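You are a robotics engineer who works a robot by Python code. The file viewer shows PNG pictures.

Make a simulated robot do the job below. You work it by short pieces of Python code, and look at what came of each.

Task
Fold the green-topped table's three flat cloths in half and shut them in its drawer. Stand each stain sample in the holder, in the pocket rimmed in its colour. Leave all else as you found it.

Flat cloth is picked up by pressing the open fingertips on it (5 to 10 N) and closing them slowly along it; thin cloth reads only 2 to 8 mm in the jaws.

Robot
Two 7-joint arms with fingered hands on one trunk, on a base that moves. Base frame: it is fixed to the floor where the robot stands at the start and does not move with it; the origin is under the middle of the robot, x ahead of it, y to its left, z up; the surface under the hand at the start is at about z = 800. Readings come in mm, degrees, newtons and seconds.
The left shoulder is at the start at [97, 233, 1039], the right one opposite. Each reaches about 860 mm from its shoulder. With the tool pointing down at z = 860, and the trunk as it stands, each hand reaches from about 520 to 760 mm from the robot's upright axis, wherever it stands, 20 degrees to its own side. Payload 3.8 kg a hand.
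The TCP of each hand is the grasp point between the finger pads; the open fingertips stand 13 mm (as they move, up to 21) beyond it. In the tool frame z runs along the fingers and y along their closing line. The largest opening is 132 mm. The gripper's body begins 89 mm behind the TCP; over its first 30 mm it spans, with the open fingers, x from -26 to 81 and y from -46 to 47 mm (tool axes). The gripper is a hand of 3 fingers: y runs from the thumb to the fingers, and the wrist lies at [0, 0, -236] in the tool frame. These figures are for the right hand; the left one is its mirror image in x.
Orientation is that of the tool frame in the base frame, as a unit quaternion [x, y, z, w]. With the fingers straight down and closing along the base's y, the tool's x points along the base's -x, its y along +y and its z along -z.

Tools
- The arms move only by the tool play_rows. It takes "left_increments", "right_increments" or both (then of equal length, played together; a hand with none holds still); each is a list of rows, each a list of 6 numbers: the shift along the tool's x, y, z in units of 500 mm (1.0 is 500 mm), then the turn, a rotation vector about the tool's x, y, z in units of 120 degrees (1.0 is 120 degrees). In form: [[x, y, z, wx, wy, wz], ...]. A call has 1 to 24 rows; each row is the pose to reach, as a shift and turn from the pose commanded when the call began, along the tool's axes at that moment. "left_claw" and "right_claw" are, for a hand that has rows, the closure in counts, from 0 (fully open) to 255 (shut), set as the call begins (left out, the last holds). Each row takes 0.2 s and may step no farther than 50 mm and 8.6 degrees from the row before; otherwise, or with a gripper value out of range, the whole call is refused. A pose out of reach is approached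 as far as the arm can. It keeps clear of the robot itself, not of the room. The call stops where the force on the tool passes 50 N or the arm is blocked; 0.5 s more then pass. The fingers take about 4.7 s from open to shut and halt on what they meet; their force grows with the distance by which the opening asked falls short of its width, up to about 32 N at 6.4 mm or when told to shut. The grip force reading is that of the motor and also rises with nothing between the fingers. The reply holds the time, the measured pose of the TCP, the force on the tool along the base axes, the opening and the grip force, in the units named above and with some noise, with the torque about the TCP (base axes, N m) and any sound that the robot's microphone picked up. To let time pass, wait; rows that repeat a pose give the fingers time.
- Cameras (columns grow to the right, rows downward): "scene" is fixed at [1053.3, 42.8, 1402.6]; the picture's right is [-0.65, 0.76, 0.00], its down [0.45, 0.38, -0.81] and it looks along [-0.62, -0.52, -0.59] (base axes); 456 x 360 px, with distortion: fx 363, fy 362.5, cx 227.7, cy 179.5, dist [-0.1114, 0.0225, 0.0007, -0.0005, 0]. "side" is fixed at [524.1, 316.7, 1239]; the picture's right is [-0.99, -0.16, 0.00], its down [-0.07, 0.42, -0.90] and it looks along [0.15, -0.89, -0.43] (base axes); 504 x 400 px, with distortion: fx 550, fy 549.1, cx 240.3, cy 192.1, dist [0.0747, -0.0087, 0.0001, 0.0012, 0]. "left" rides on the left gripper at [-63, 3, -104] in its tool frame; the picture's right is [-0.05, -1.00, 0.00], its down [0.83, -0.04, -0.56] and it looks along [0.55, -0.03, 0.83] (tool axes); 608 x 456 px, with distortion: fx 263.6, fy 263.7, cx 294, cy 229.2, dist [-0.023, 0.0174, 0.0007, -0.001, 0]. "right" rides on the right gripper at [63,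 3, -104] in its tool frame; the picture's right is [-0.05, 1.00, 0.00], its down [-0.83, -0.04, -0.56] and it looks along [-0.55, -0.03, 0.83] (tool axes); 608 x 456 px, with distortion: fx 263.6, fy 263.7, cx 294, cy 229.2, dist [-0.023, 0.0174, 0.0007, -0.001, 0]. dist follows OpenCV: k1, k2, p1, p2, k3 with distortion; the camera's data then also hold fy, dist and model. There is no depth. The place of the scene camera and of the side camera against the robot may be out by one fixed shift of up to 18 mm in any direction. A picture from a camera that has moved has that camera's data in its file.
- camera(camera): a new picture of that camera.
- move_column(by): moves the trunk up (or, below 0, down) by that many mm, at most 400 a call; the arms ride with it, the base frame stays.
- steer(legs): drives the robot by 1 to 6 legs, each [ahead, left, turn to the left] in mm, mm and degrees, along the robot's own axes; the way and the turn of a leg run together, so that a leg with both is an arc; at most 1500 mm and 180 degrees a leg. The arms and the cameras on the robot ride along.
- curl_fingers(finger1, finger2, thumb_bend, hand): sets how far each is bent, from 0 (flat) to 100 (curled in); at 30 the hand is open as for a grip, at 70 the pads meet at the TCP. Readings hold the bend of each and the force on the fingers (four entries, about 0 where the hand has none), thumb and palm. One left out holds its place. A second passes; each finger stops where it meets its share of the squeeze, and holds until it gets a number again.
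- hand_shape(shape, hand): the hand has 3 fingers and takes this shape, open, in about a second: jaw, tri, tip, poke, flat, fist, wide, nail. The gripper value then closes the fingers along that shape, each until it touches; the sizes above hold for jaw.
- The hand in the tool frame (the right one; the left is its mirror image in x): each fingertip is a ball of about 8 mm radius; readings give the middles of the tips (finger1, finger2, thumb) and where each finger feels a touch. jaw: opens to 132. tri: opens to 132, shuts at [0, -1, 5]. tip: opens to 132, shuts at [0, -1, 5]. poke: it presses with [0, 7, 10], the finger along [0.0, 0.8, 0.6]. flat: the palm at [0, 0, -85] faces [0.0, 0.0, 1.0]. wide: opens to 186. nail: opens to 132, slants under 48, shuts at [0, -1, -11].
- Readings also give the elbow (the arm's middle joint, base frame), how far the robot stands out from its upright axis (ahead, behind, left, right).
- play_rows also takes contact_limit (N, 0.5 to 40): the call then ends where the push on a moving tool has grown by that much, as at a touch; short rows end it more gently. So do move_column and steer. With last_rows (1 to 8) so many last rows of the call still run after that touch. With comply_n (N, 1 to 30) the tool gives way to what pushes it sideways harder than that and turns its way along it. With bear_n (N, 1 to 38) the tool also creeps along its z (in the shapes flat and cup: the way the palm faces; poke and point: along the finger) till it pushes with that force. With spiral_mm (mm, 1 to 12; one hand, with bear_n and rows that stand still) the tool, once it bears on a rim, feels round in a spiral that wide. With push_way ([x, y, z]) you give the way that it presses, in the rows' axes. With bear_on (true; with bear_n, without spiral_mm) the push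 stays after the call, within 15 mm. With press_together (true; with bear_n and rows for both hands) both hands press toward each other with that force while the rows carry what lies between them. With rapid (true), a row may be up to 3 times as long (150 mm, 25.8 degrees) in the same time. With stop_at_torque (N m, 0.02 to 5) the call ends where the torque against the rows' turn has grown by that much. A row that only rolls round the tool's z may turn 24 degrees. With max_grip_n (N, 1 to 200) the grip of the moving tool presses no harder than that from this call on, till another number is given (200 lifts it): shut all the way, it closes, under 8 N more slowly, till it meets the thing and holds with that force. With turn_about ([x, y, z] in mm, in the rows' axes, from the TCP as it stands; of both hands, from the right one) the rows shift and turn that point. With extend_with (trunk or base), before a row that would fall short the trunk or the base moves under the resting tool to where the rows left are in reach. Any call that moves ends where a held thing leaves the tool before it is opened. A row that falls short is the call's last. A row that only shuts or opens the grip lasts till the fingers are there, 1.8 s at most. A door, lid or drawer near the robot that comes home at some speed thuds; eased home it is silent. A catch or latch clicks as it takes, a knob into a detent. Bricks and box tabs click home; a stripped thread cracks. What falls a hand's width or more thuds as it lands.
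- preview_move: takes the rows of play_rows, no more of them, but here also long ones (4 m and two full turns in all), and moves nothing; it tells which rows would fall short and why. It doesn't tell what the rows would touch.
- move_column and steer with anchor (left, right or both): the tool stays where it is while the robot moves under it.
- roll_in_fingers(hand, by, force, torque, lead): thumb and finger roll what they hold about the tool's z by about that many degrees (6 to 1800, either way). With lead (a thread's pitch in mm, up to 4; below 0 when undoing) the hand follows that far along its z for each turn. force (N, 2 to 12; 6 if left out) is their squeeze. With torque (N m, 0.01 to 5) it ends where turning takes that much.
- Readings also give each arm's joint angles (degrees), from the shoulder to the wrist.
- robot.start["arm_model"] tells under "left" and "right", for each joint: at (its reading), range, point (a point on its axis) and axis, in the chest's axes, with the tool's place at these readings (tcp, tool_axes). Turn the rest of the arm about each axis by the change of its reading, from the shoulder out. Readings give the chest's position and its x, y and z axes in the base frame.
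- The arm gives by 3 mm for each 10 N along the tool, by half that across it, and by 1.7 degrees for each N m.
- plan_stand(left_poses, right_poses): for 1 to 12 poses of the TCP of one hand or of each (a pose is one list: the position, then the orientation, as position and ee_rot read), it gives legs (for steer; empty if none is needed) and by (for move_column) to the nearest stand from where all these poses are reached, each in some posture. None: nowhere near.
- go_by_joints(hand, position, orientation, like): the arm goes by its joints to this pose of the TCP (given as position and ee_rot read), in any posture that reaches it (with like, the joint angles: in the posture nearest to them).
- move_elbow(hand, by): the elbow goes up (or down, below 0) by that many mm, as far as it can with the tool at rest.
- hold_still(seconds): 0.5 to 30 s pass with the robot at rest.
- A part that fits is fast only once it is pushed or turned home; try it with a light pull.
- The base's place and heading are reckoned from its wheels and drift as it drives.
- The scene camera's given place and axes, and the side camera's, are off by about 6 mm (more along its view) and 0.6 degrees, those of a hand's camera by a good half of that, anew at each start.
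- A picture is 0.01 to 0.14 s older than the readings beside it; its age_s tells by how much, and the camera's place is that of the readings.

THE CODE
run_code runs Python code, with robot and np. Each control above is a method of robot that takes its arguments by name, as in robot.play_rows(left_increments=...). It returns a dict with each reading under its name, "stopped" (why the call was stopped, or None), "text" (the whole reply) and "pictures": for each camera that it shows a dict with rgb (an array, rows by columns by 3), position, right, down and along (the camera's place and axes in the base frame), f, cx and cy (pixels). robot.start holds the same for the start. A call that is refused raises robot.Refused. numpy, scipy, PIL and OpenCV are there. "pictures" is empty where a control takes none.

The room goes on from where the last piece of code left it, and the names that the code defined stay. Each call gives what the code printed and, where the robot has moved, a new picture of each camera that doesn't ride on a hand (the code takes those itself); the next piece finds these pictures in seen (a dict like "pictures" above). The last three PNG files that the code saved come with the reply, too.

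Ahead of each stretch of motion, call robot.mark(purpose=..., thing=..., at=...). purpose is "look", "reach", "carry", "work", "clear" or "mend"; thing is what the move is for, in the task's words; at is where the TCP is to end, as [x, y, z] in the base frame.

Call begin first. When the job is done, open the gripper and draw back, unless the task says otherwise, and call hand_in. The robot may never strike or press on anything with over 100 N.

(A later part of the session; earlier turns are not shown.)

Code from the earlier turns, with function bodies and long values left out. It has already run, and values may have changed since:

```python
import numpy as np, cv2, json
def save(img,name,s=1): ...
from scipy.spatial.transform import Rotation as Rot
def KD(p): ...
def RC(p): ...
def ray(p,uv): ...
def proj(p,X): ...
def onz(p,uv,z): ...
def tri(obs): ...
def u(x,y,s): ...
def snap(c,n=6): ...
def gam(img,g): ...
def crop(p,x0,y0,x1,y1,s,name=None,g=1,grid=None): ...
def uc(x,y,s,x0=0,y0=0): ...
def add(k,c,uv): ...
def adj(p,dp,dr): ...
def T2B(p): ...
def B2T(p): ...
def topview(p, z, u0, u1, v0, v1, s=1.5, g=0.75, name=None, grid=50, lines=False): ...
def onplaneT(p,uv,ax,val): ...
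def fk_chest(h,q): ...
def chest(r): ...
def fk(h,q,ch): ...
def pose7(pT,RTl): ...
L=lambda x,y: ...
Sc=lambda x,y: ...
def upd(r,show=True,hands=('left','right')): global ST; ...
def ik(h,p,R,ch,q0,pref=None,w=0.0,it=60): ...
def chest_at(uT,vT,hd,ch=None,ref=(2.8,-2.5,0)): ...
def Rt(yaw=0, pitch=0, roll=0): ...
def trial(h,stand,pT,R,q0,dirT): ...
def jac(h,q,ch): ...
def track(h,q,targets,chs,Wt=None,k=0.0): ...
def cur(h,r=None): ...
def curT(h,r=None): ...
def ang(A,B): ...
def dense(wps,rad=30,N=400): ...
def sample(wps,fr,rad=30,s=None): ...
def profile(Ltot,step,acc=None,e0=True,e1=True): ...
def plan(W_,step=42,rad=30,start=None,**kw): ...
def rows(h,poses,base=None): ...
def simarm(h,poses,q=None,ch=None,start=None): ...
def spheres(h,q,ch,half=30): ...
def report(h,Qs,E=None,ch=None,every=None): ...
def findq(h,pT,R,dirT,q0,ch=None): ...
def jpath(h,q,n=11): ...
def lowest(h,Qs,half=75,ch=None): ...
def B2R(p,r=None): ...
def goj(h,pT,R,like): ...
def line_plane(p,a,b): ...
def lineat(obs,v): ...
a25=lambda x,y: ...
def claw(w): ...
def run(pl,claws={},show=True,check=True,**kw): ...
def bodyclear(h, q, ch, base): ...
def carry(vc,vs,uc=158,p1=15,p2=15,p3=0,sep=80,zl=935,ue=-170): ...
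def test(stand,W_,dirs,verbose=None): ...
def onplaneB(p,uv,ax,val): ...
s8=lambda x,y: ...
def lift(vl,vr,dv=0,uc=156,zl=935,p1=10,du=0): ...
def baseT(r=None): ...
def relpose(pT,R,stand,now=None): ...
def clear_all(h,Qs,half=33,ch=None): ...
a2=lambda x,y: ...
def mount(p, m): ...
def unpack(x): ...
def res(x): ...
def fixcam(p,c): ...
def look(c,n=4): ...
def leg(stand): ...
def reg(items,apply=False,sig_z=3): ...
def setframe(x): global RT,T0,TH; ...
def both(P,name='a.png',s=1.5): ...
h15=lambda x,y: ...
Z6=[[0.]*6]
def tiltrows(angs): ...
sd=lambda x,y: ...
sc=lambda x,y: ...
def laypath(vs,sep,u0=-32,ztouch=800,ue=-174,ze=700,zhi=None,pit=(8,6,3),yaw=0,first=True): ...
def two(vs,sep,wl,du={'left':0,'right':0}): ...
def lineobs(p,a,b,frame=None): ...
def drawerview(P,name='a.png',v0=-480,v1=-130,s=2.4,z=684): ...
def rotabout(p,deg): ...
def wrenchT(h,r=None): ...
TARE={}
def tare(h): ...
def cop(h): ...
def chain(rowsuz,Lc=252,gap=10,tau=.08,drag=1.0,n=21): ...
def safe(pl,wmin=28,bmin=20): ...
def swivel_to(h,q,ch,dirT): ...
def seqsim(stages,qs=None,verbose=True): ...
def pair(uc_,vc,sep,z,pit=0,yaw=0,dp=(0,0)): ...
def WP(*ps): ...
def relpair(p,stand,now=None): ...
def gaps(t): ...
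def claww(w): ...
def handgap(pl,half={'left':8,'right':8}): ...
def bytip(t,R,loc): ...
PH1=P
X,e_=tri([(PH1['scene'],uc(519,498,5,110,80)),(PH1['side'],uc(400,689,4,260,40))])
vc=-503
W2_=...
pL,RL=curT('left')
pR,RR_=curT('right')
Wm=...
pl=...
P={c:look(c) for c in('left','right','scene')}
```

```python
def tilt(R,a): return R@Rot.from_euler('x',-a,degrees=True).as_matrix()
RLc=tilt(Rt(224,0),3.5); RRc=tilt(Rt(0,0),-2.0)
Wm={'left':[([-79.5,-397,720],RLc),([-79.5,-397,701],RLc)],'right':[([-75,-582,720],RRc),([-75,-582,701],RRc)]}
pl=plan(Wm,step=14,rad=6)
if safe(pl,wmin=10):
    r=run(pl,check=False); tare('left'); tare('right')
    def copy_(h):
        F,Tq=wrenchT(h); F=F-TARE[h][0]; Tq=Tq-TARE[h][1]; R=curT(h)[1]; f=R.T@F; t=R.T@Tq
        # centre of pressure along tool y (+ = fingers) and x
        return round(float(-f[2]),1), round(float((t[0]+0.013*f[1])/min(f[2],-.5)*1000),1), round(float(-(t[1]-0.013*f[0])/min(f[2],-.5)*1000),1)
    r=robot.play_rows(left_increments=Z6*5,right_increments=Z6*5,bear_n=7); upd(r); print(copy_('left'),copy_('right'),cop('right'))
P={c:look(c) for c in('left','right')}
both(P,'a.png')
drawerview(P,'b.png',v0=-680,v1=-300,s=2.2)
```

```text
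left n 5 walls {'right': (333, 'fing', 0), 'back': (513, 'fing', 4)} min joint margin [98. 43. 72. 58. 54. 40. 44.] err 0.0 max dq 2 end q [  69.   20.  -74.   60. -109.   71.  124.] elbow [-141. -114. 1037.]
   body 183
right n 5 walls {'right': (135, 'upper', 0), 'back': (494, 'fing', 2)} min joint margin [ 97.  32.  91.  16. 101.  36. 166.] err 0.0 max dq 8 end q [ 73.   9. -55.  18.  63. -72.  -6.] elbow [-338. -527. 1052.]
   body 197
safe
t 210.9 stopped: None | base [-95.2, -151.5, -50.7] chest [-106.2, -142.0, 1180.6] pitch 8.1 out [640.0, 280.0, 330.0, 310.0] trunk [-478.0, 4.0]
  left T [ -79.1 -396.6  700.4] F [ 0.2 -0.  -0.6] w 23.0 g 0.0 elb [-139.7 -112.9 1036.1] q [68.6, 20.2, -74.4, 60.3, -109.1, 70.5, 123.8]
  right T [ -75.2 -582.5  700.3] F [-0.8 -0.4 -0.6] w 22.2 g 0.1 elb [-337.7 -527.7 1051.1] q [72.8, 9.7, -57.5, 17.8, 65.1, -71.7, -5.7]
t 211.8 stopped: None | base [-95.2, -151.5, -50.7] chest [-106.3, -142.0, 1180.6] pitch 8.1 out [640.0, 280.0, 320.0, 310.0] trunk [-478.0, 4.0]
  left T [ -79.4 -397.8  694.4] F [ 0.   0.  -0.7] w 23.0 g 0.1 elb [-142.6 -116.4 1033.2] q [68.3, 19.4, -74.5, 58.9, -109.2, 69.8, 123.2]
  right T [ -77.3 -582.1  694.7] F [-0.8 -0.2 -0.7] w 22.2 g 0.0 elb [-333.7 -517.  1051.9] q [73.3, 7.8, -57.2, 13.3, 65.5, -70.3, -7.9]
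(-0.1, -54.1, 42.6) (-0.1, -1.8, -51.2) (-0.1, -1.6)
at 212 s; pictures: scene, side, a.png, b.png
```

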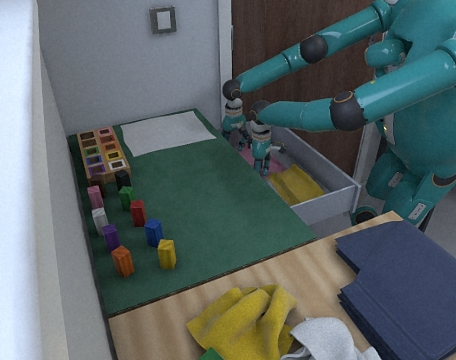

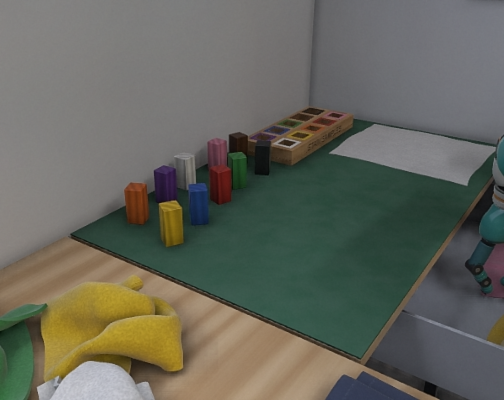

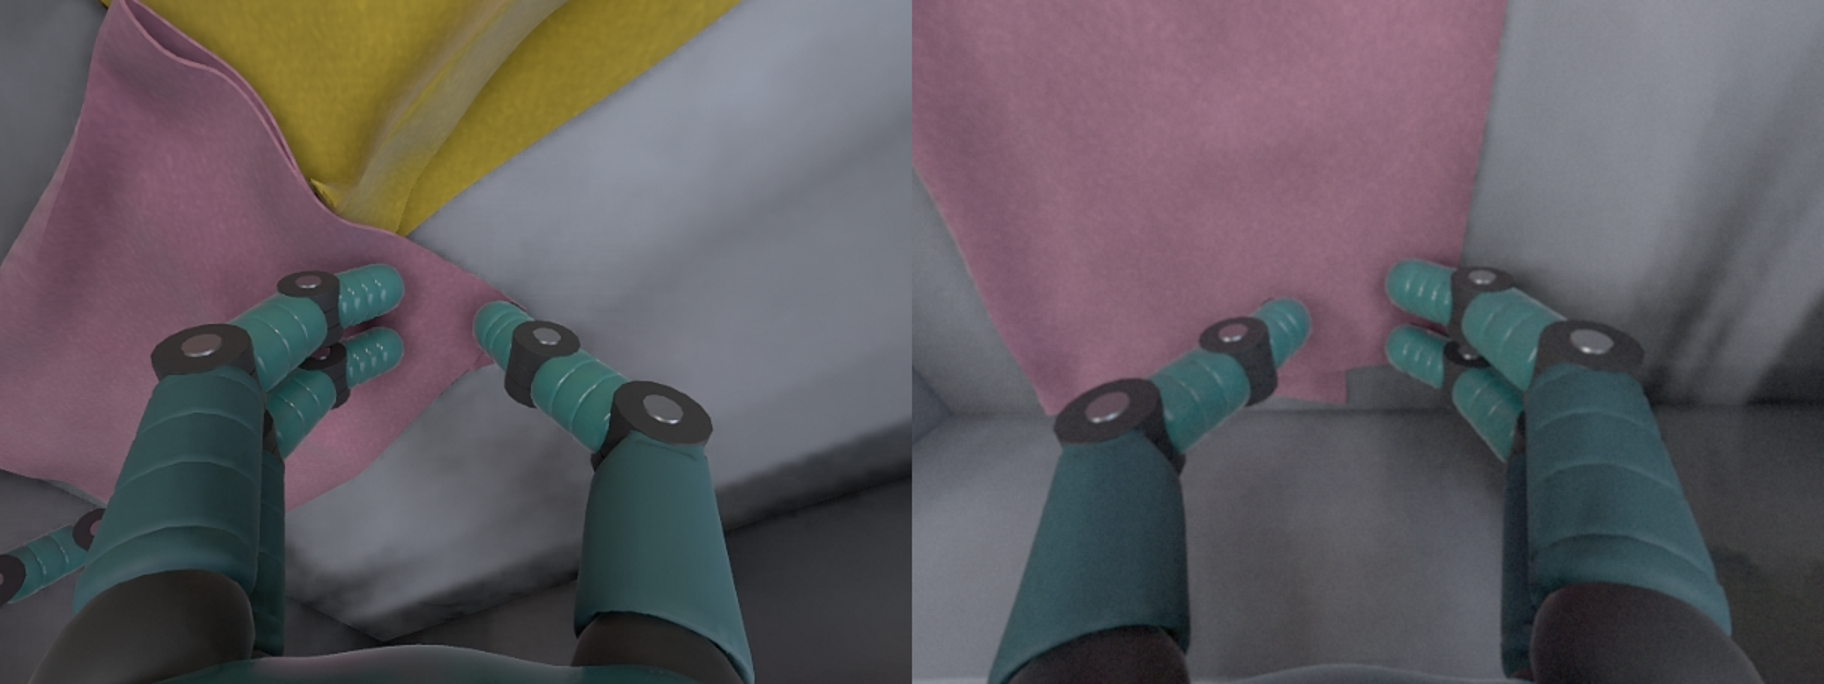

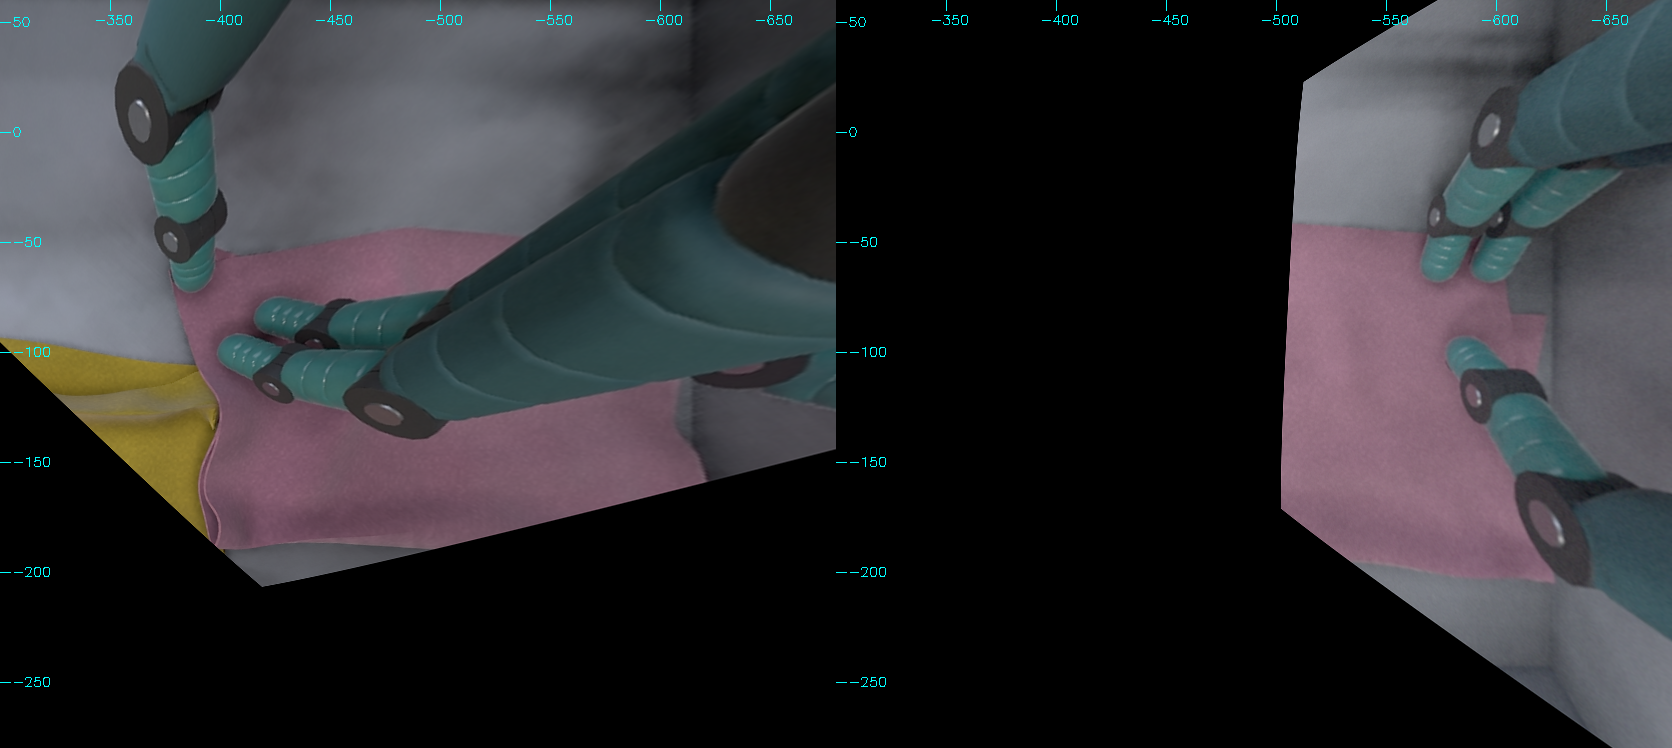

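```python
r=robot.play_rows(left_increments=Z6*5,right_increments=Z6*5,bear_n=7); upd(r); print(copy_('left'),copy_('right'),cop('right'))
print([l for l in r['text'].split('\n') if ':' not in l[:22] or 'short' in l or 'bear' in l])
print(r['left_fingertips'],r['right_fingertips'])
```

```text
t 212.7 stopped: None | base [-95.2, -151.5, -50.7] chest [-106.9, -141.1, 1180.7] pitch 8.0 out [640.0, 280.0, 320.0, 310.0] trunk [-478.0, 4.0]
  left T [ -78.8 -397.2  692.9] F [ 1.1  0.9 10.9] w 23.0 g 0.0 elb [-143.5 -116.8 1032.8] q [68.1, 19.1, -74.6, 58.3, -109.4, 69.6, 123.0]
  right T [ -77.7 -581.8  693. ] F [-0.  -0.9  4.5] w 22.6 g 0.1 elb [-333.6 -514.6 1051.9] q [73.3, 7.4, -57.1, 12.4, 65.5, -69.6, -8.3]
(11.6, -11.9, 0.6) (5.1, 18.3, -4.6) (5.1, 18.0)
['right hand out of reach, approached as far as the arm can: row 2 (row 2: the arm is stretched; short by 0.0 mm and 0.0 degrees)', "left joints allow a turn about the tool's z of: [290.0, -50.0]", "right joints allow a turn about the tool's z of: [0.0, -10.0]", 'trunk travel left (down, up): [-478.0, 4.0]']
[[-12.2, 18.6, 4.6], [12.3, 19.0, 5.8], [0.0, -18.8, 3.3]] [[12.1, 18.6, 4.8], [-11.9, 18.5, 5.4], [0.6, -20.3, 3.9]]
at 213 s; pictures: scene, side
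```

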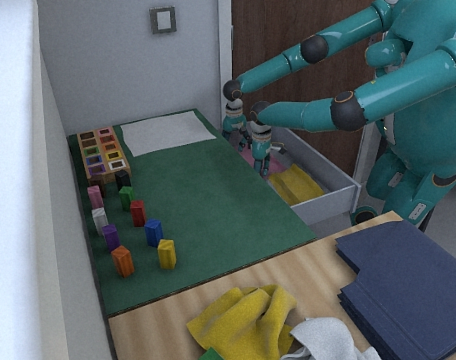

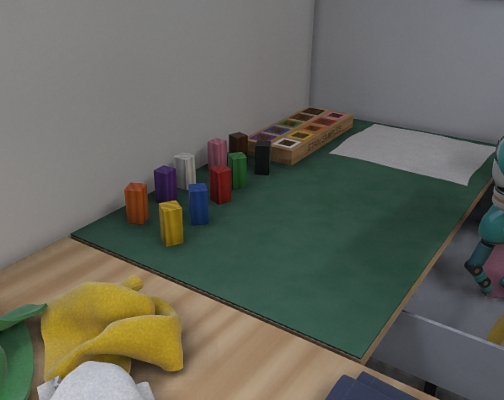

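```python
r=robot.play_rows(left_increments=tiltrows([-.5,-.9,-.9,-.9]),right_increments=tiltrows([.8,1.6,1.6,1.6]),bear_n=7.5); upd(r); cl,cr=copy_('left'),copy_('right'); print(cl,cr)
if abs(cl[1])<11 and abs(cr[1])<11 and min(cl[0],cr[0])>4.5:
    r=robot.play_rows(left_increments=Z6*8,right_increments=Z6*8,left_claw=255,right_claw=255,bear_n=7.5,max_grip_n=16); upd(r); print(gaps(r['left_fingertips']),gaps(r['right_fingertips']))
P={c:look(c) for c in('left','right')}
both(P,'a.png')
drawerview(P,'b.png',v0=-680,v1=-300,s=2.2)
```

```text
t 214.0 stopped: None | base [-95.2, -151.5, -50.7] chest [-106.8, -141.2, 1180.5] pitch 8.1 out [640.0, 280.0, 320.0, 310.0] trunk [-478.0, 4.0]
  left T [ -79.7 -398.1  693.8] F [-0.5  0.9  6.7] w 21.1 g 0.0 elb [-144.6 -119.5 1034. ] q [68.5, 18.8, -74.9, 58.3, -109.7, 70.0, 123.6]
  right T [ -77.5 -581.6  693. ] F [-1.6 -0.2  6. ] w 21.8 g 0.0 elb [-349.9 -546.5 1040.1] q [69.9, 12.9, -57.8, 25.6, 64.0, -71.0, -2.1]
(7.3, -15.7, 0.0) (6.6, -6.2, -9.0)
at 214 s; pictures: scene, side, a.png, b.png
```

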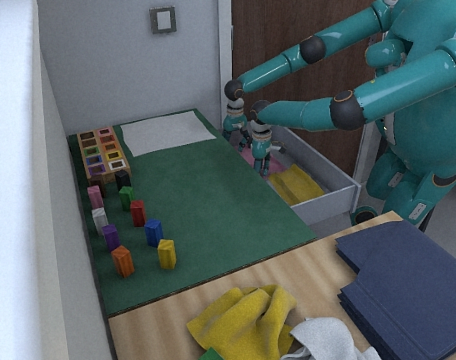

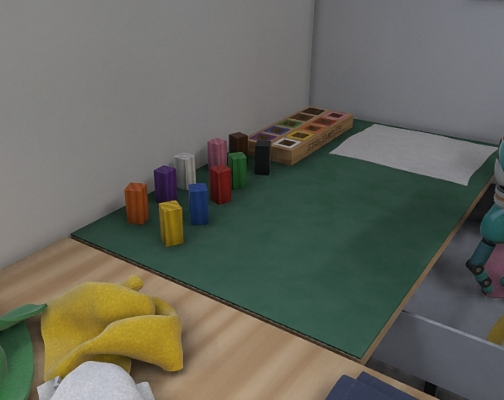

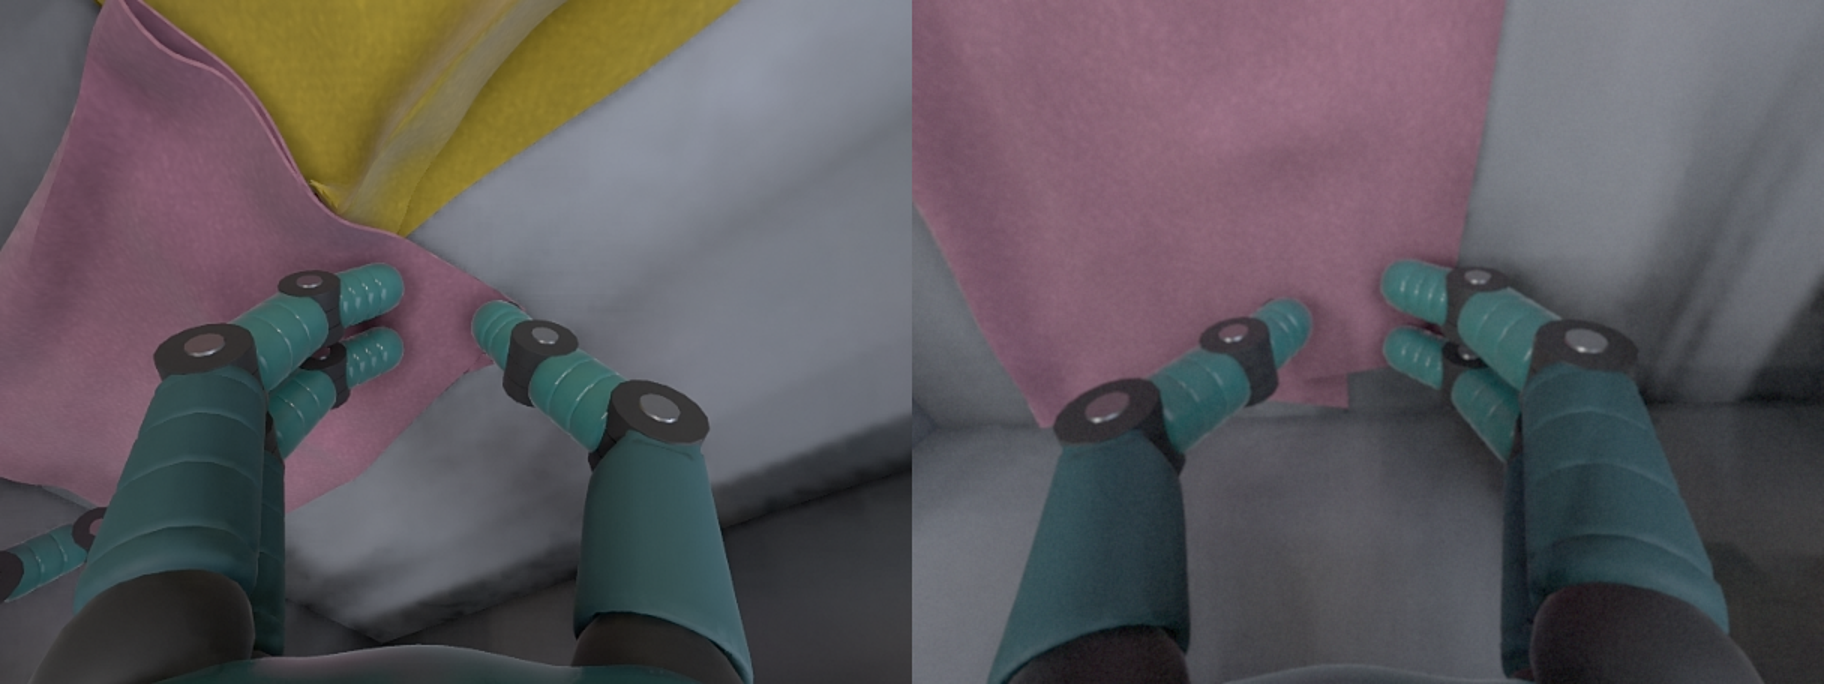

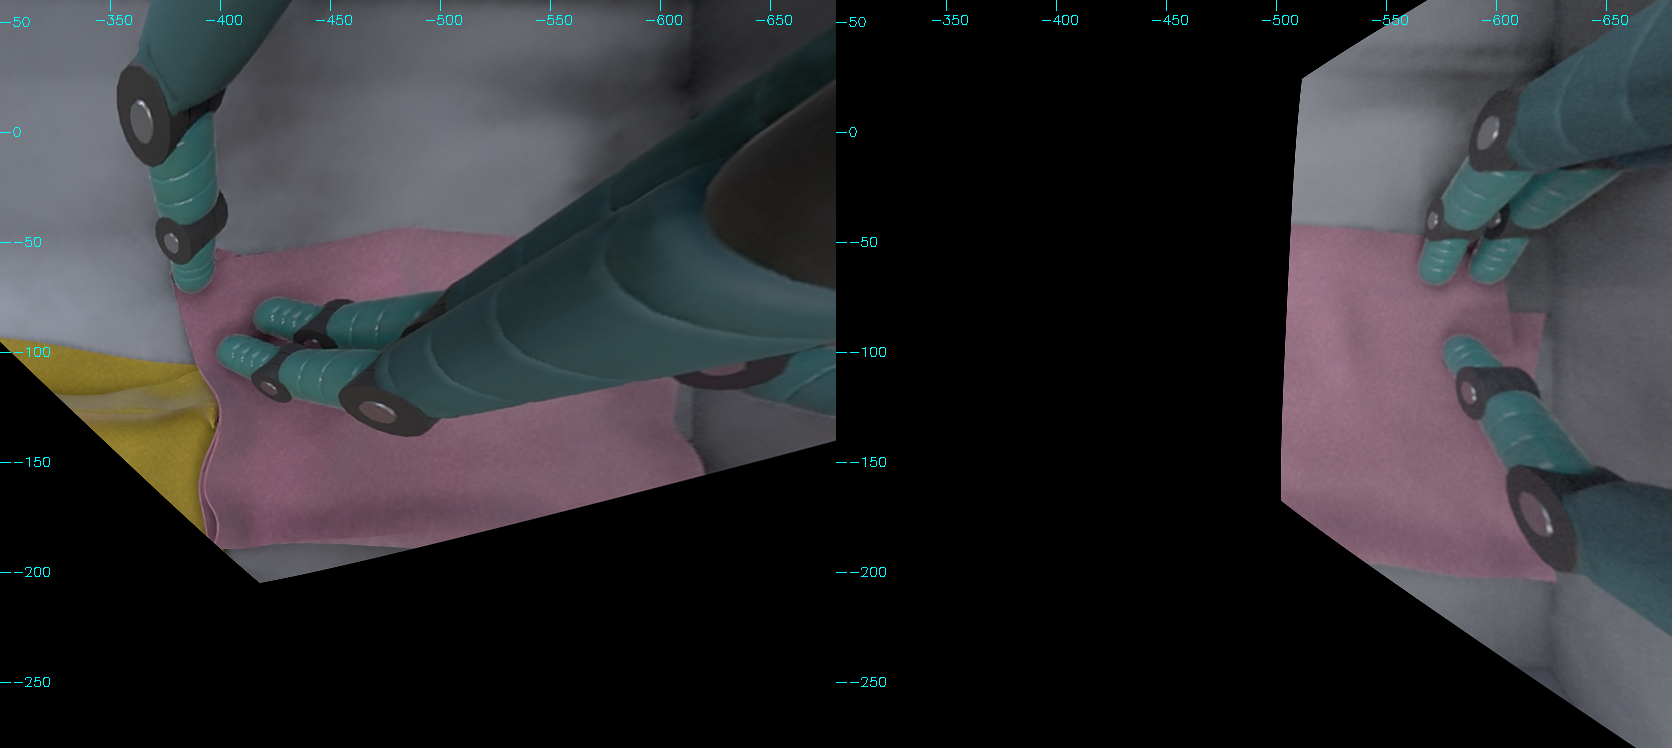

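```python
r=robot.play_rows(left_increments=tiltrows([-.7,-1.3,-1.3,-1.3]),right_increments=Z6*4,bear_n=7.5); upd(r); cl,cr=copy_('left'),copy_('right'); print(cl,cr)
if abs(cl[1])<12 and abs(cr[1])<12 and min(cl[0],cr[0])>4.5:
    r=robot.play_rows(left_increments=Z6*8,right_increments=Z6*8,left_claw=255,right_claw=255,bear_n=7.5,max_grip_n=16); upd(r); print(gaps(r['left_fingertips']),gaps(r['right_fingertips']))
P={c:look(c) for c in('left','right')}
both(P,'a.png')
drawerview(P,'b.png',v0=-680,v1=-300,s=2.2)
```

```text
t 215.3 stopped: None | base [-95.2, -151.5, -50.7] chest [-106.9, -141.1, 1180.5] pitch 8.1 out [640.0, 280.0, 320.0, 310.0] trunk [-478.0, 4.0]
  left T [ -79.9 -398.2  693.4] F [-0.2 -0.1  6.2] w 21.8 g 0.2 elb [-145.6 -122.  1034. ] q [68.8, 18.4, -75.5, 58.2, -110.5, 70.4, 124.6]
  right T [ -77.6 -581.6  693. ] F [-2.1  0.   7.7] w 21.8 g 0.1 elb [-350.8 -546.8 1040.1] q [69.7, 13.1, -57.8, 26.0, 64.0, -71.0, -1.9]
(6.8, 13.7, -11.0) (8.3, 3.1, -2.8)
at 215 s; pictures: scene, side, a.png, b.png
```

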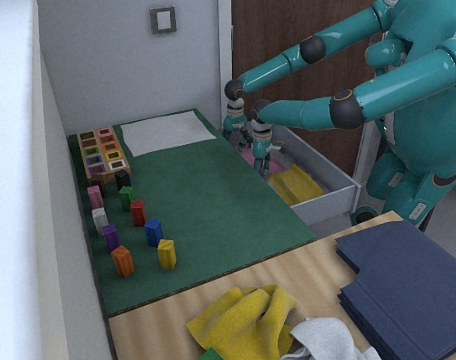

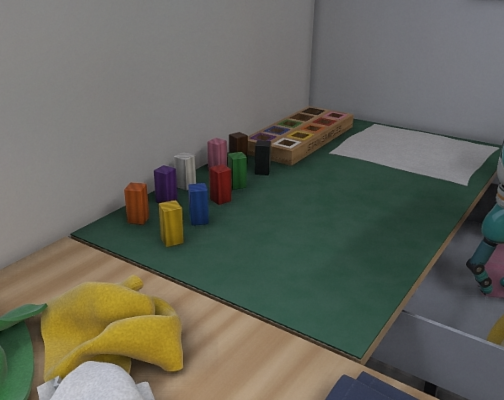

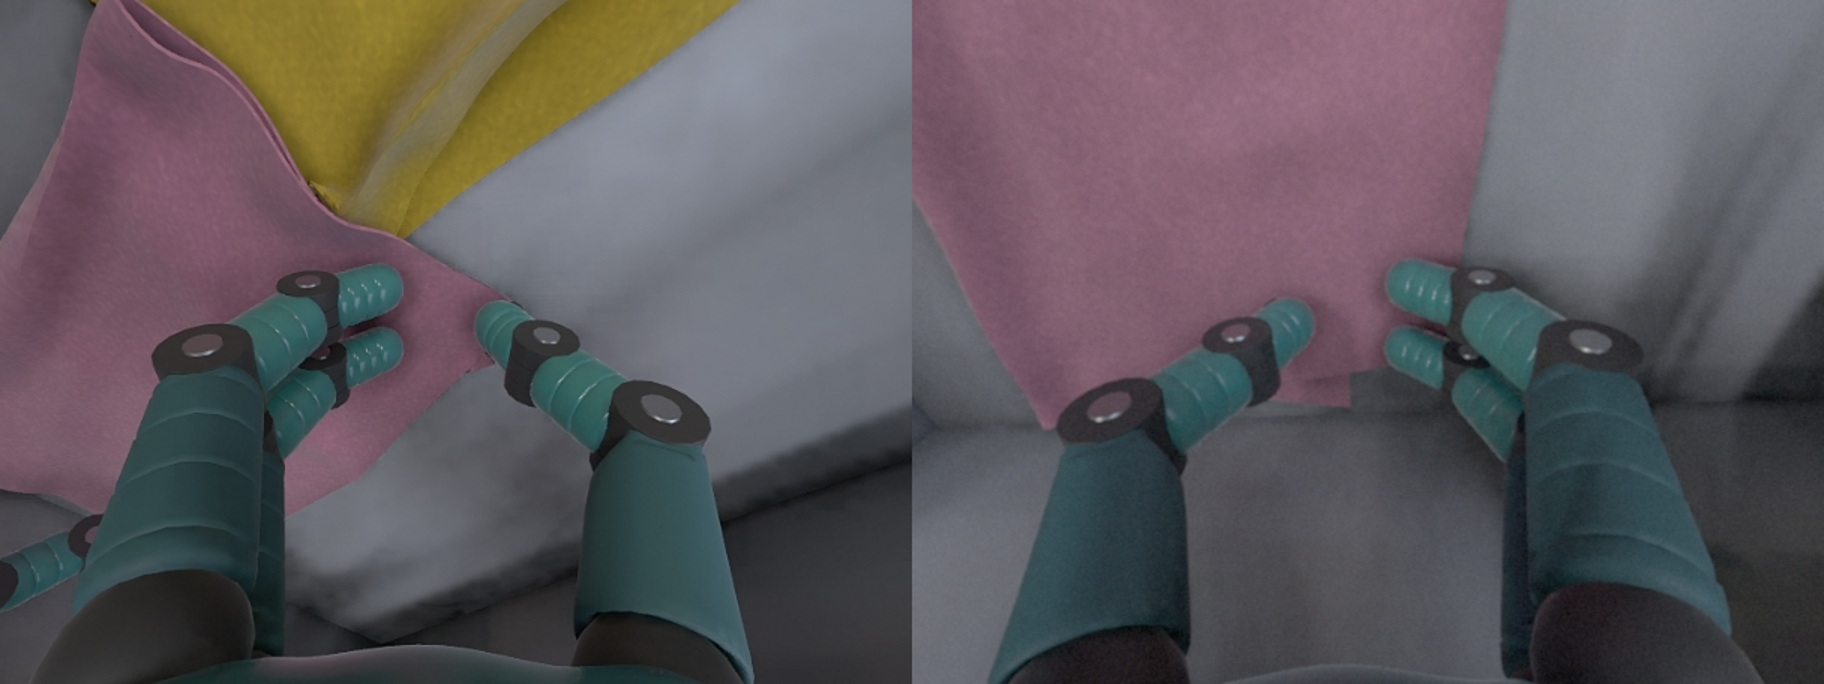

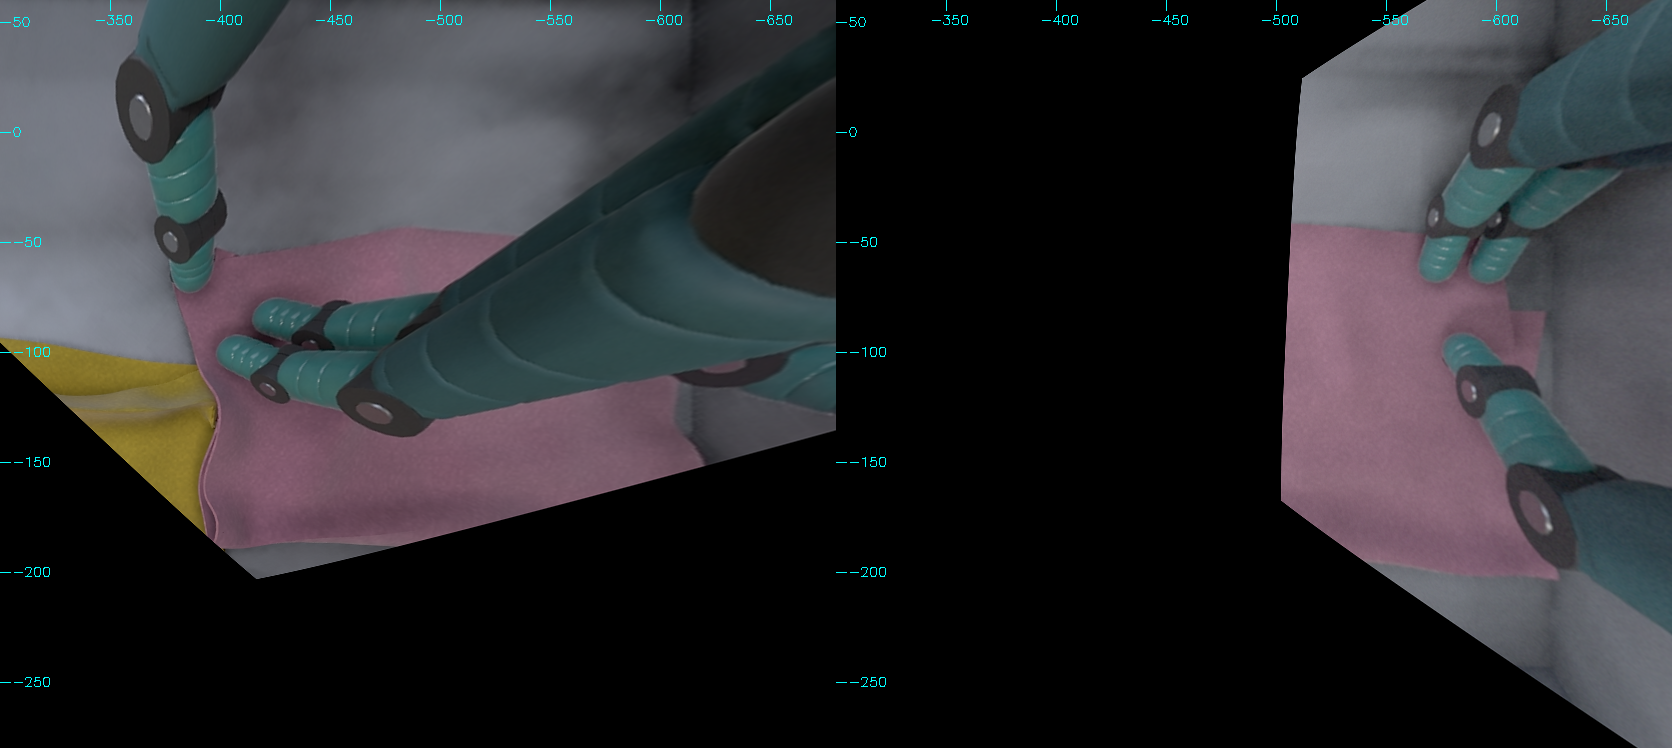

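```python
r=robot.play_rows(left_increments=tiltrows([.7,.7,.7]),right_increments=Z6*3,bear_n=7.5); upd(r,False); cl,cr=copy_('left'),copy_('right'); print(cl,cr)
if abs(cl[1])<14 and abs(cr[1])<12 and min(cl[0],cr[0])>4.5:
    r=robot.play_rows(left_increments=[[0,y/500,0,0,0,0] for y in(2.5,5,7.5,9.5,10,10,10,10)],right_increments=Z6*8,left_claw=255,right_claw=255,bear_n=7.5,max_grip_n=16); upd(r); print(gaps(r['left_fingertips']),gaps(r['right_fingertips']),r['left_fingertips'],r['right_fingertips'])
P={c:look(c) for c in('left','right')}
both(P,'a.png')
drawerview(P,'b.png',v0=-680,v1=-300,s=2.2)
```

```text
(7.2, 21.0, -9.7) (8.1, 6.6, -3.5)
at 216 s; pictures: scene, side, a.png, b.png
```

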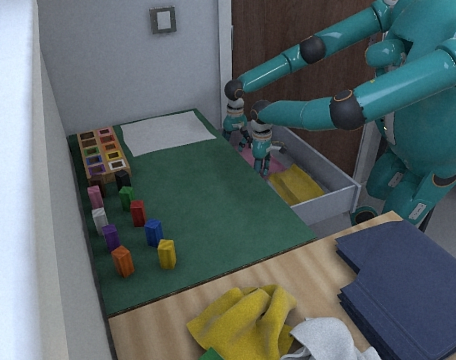

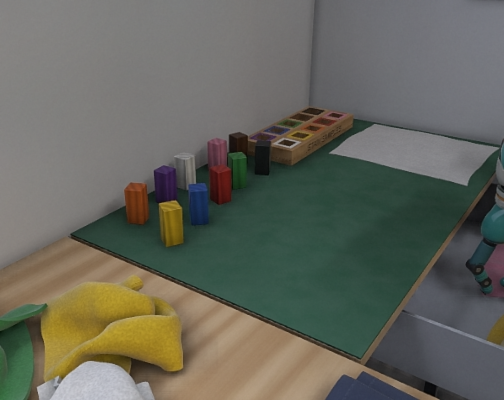

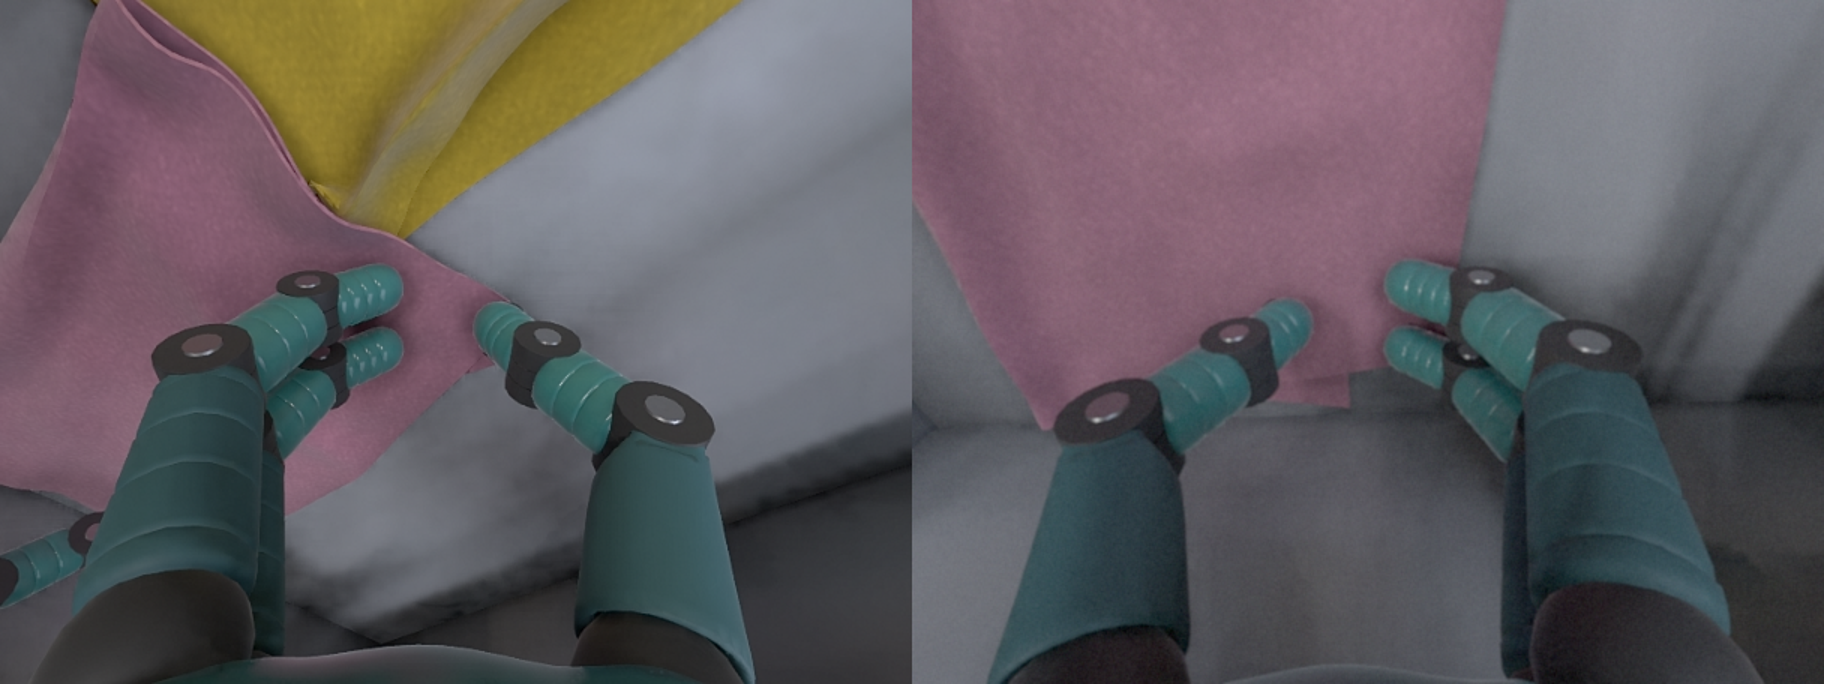

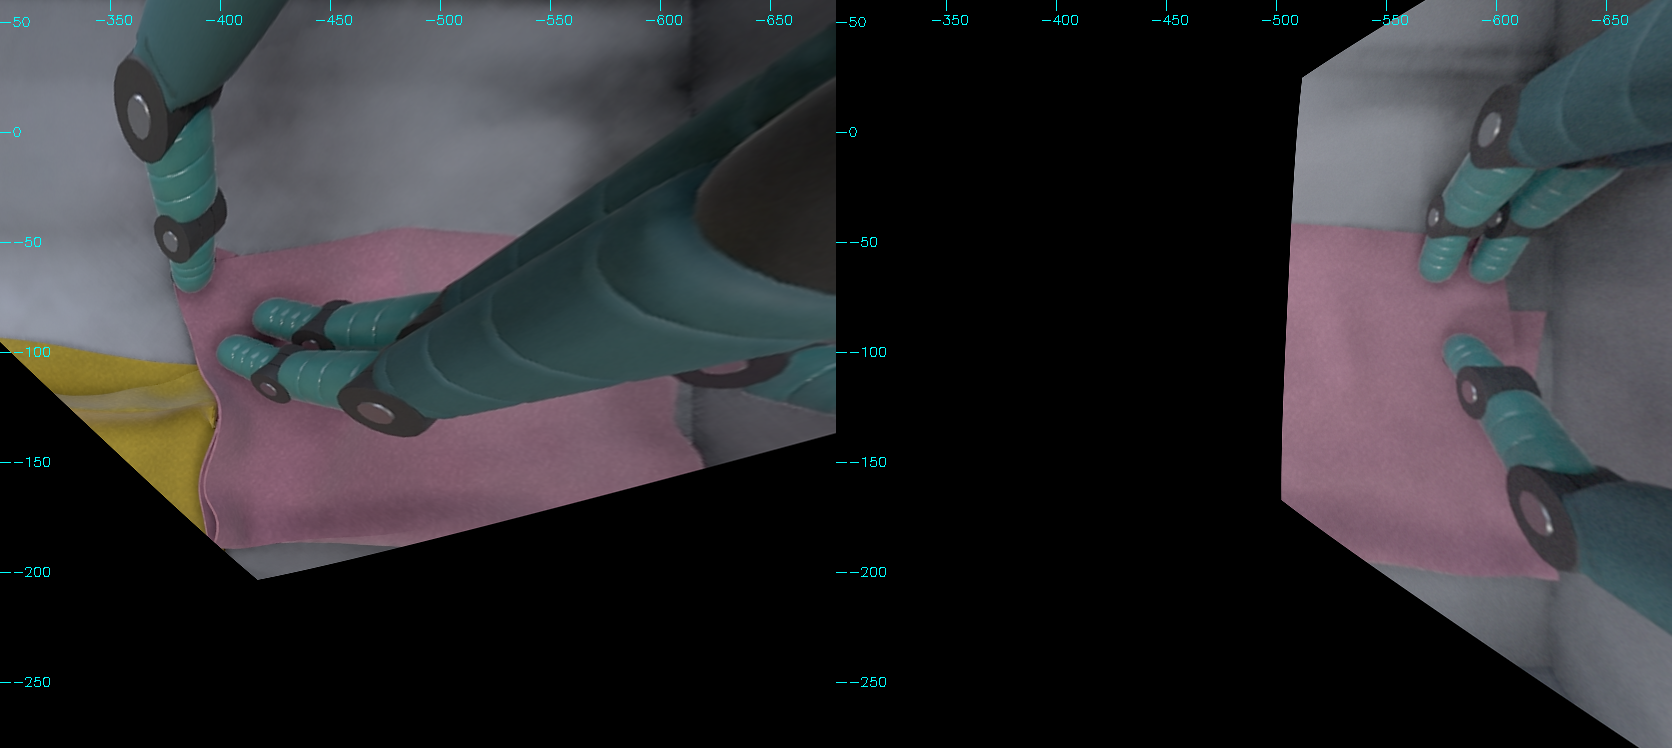

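```python
def tl_(h): R=curT(h)[1]; return round(float(np.degrees(np.arcsin(R[2,1]))),2)
print(tl_('left'),tl_('right'))
r=robot.play_rows(left_increments=tiltrows([.9,.9,.9]),right_increments=Z6*3,bear_n=8); upd(r,False); cl,cr=copy_('left'),copy_('right'); print(cl,cr,tl_('left'),tl_('right'))
if -19<cl[1]<9 and abs(cr[1])<12 and min(cl[0],cr[0])>4.5:
    r=robot.play_rows(left_increments=[[0,y/500,0,0,0,0] for y in(2.5,5,7.5,9.5,10,10,10,10)],right_increments=Z6*8,left_claw=255,right_claw=255,bear_n=8,max_grip_n=16); upd(r); print(gaps(r['left_fingertips']),gaps(r['right_fingertips']),r['left_fingertips'],r['right_fingertips'])
P={c:look(c) for c in('left','right')}
both(P,'a.png')
drawerview(P,'b.png',v0=-680,v1=-300,s=2.2)
```

```text
2.09 -0.16
(7.5, 8.2, -16.7) (9.2, 5.3, 0.1) 2.96 -0.25
t 219.7 stopped: None | base [-95.2, -151.5, -50.7] chest [-106.7, -141.4, 1180.4] pitch 8.1 out [630.0, 280.0, 320.0, 310.0] trunk [-478.0, 4.0]
  left T [ -86.6 -405.   693.2] F [-0.2 -0.4  5.3] w 0.0 g 16.2 elb [-146.6 -124.8 1032.9] q [68.7, 17.8, -75.0, 57.9, -109.8, 70.0, 124.4]
  right T [ -77.8 -581.6  692.8] F [-1.3  0.6  6.2] w 0.0 g 16.0 elb [-351.  -546.5 1040.1] q [69.8, 13.0, -57.8, 25.8, 64.0, -71.1, -2.0]
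[15.6, 16.4] [17.5, 17.8] [[-11.4, 4.7, 5.3], [11.9, 4.7, 4.9], [-0.3, -6.2, 4.9]] [[12.7, 3.5, 5.2], [-12.6, 4.0, 4.2], [0.1, -8.4, 3.0]]
at 220 s; pictures: scene, side, a.png, b.png
```

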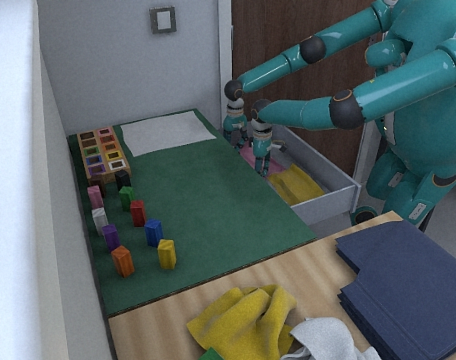

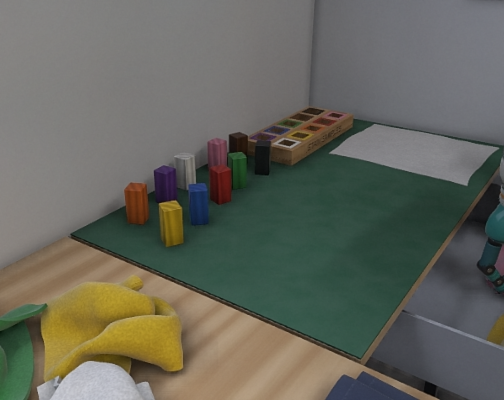

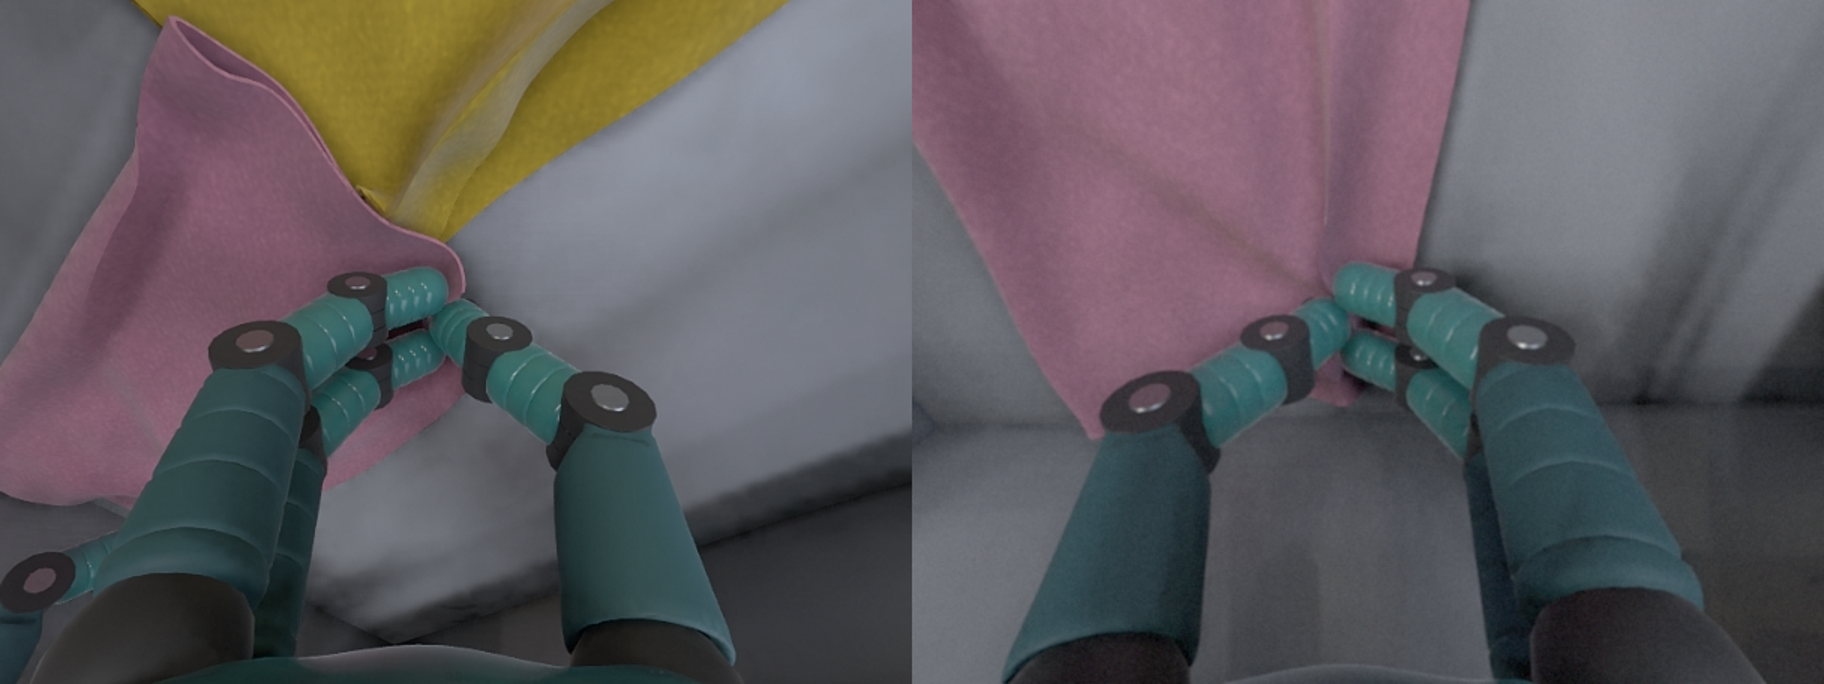

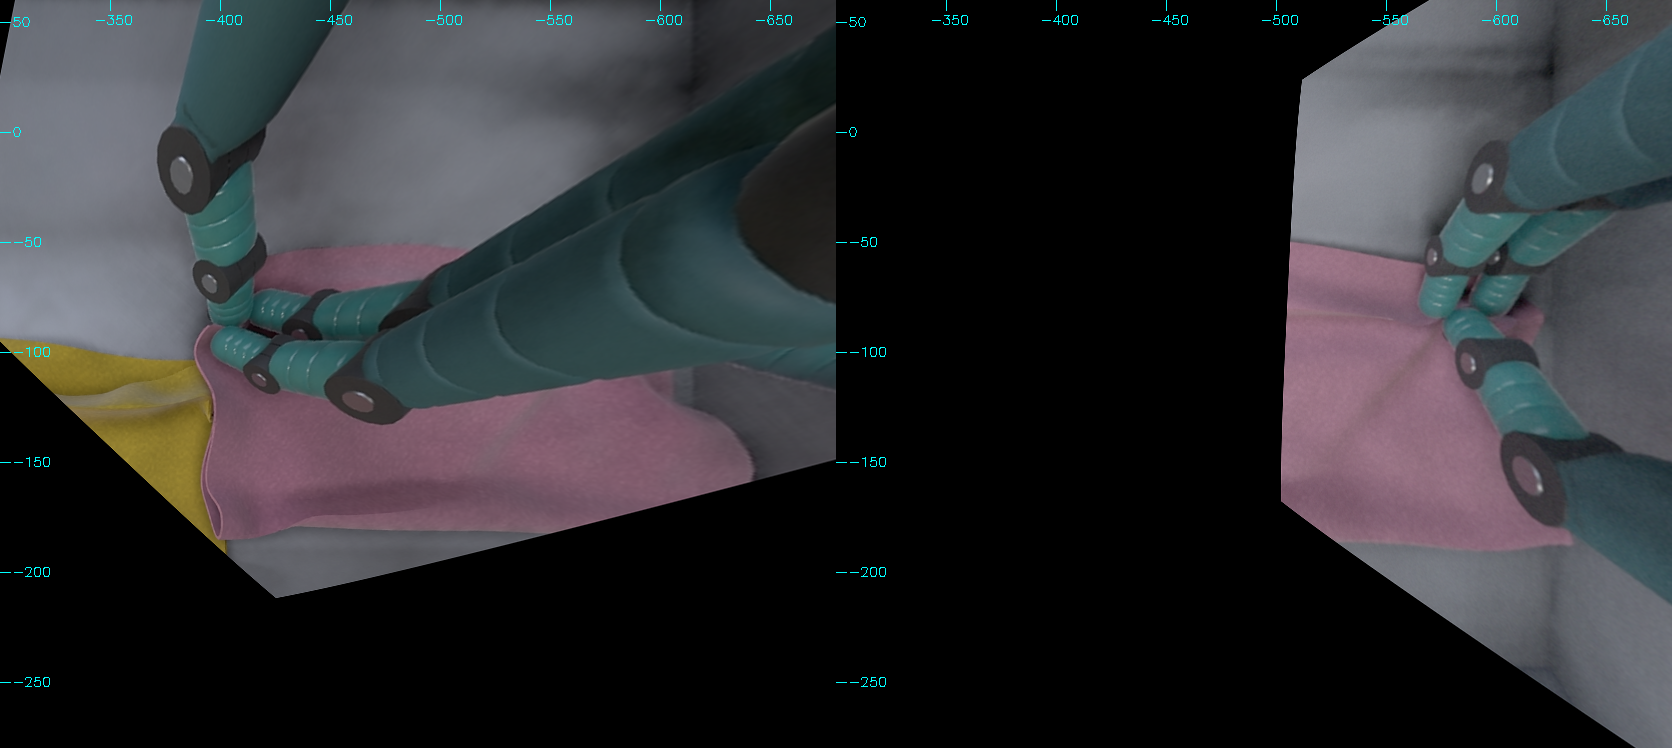

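```python
pL,RL=curT('left'); pR,RR_=curT('right')
Wm={'left':[(pL+[-3,-1,20],RL),(pL+[-22,-2,58],Rt(215,0))],'right':[(pR+[-4,1,20],RR_),(pR+[-26,1,58],Rt(0,0))]}
pl=plan(Wm,step=16,rad=12,acc=7)
if safe(pl,wmin=10):
    robot.mark(purpose='work',thing='pink cloth',at=list(T2B([-215,-585,805])))
    r=run(pl,check=False); print(gaps(r['left_fingertips']),gaps(r['right_fingertips']))
P={c:look(c) for c in('left','right','side')}
both(P,'a.png')
drawerview(P,'b.png',v0=-680,v1=-300,s=2.2,z=682)
crop(P['side'],424,200,504,330,7,'c.png',g=.7)
```

```text
left n 7 walls {'right': (329, 'fing', 2), 'back': (521, 'fing', 0)} min joint margin [97. 41. 71. 57. 54. 38. 45.] err 0.0 max dq 3 end q [  73.   22.  -76.   72. -110.   77.  126.] elbow [-129. -118. 1062.]
   body 177
right n 7 walls {'right': (97, 'upper', 6), 'back': (499, 'fing', 0)} min joint margin [101.  38.  89.  28. 100.  33. 159.] err 0.0 max dq 7 end q [ 66.  28. -57.  58.  63. -82.  13.] elbow [-395. -621. 1043.]
   body 204
safe
t 221.6 stopped: None | base [-95.2, -151.5, -50.7] chest [-106.3, -142.1, 1180.6] pitch 8.1 out [610.0, 280.0, 330.0, 380.0] trunk [-478.0, 4.0]
  left T [-108.3 -406.4  748.8] F [-0.1 -0.4 -0.7] w 0.0 g 16.1 elb [-129.4 -119.  1061.1] q [73.1, 21.6, -75.9, 71.6, -110.0, 77.4, 126.6]
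  right T [-104.4 -581.6  747.5] F [-1.  -0.3 -0.9] w 0.0 g 16.1 elb [-394.3 -619.5 1040.9] q [65.4, 27.3, -56.9, 57.9, 62.5, -82.0, 12.7]
[16.1, 15.8] [17.5, 16.5]
at 222 s; pictures: scene, side, a.png, b.png, c.png
```

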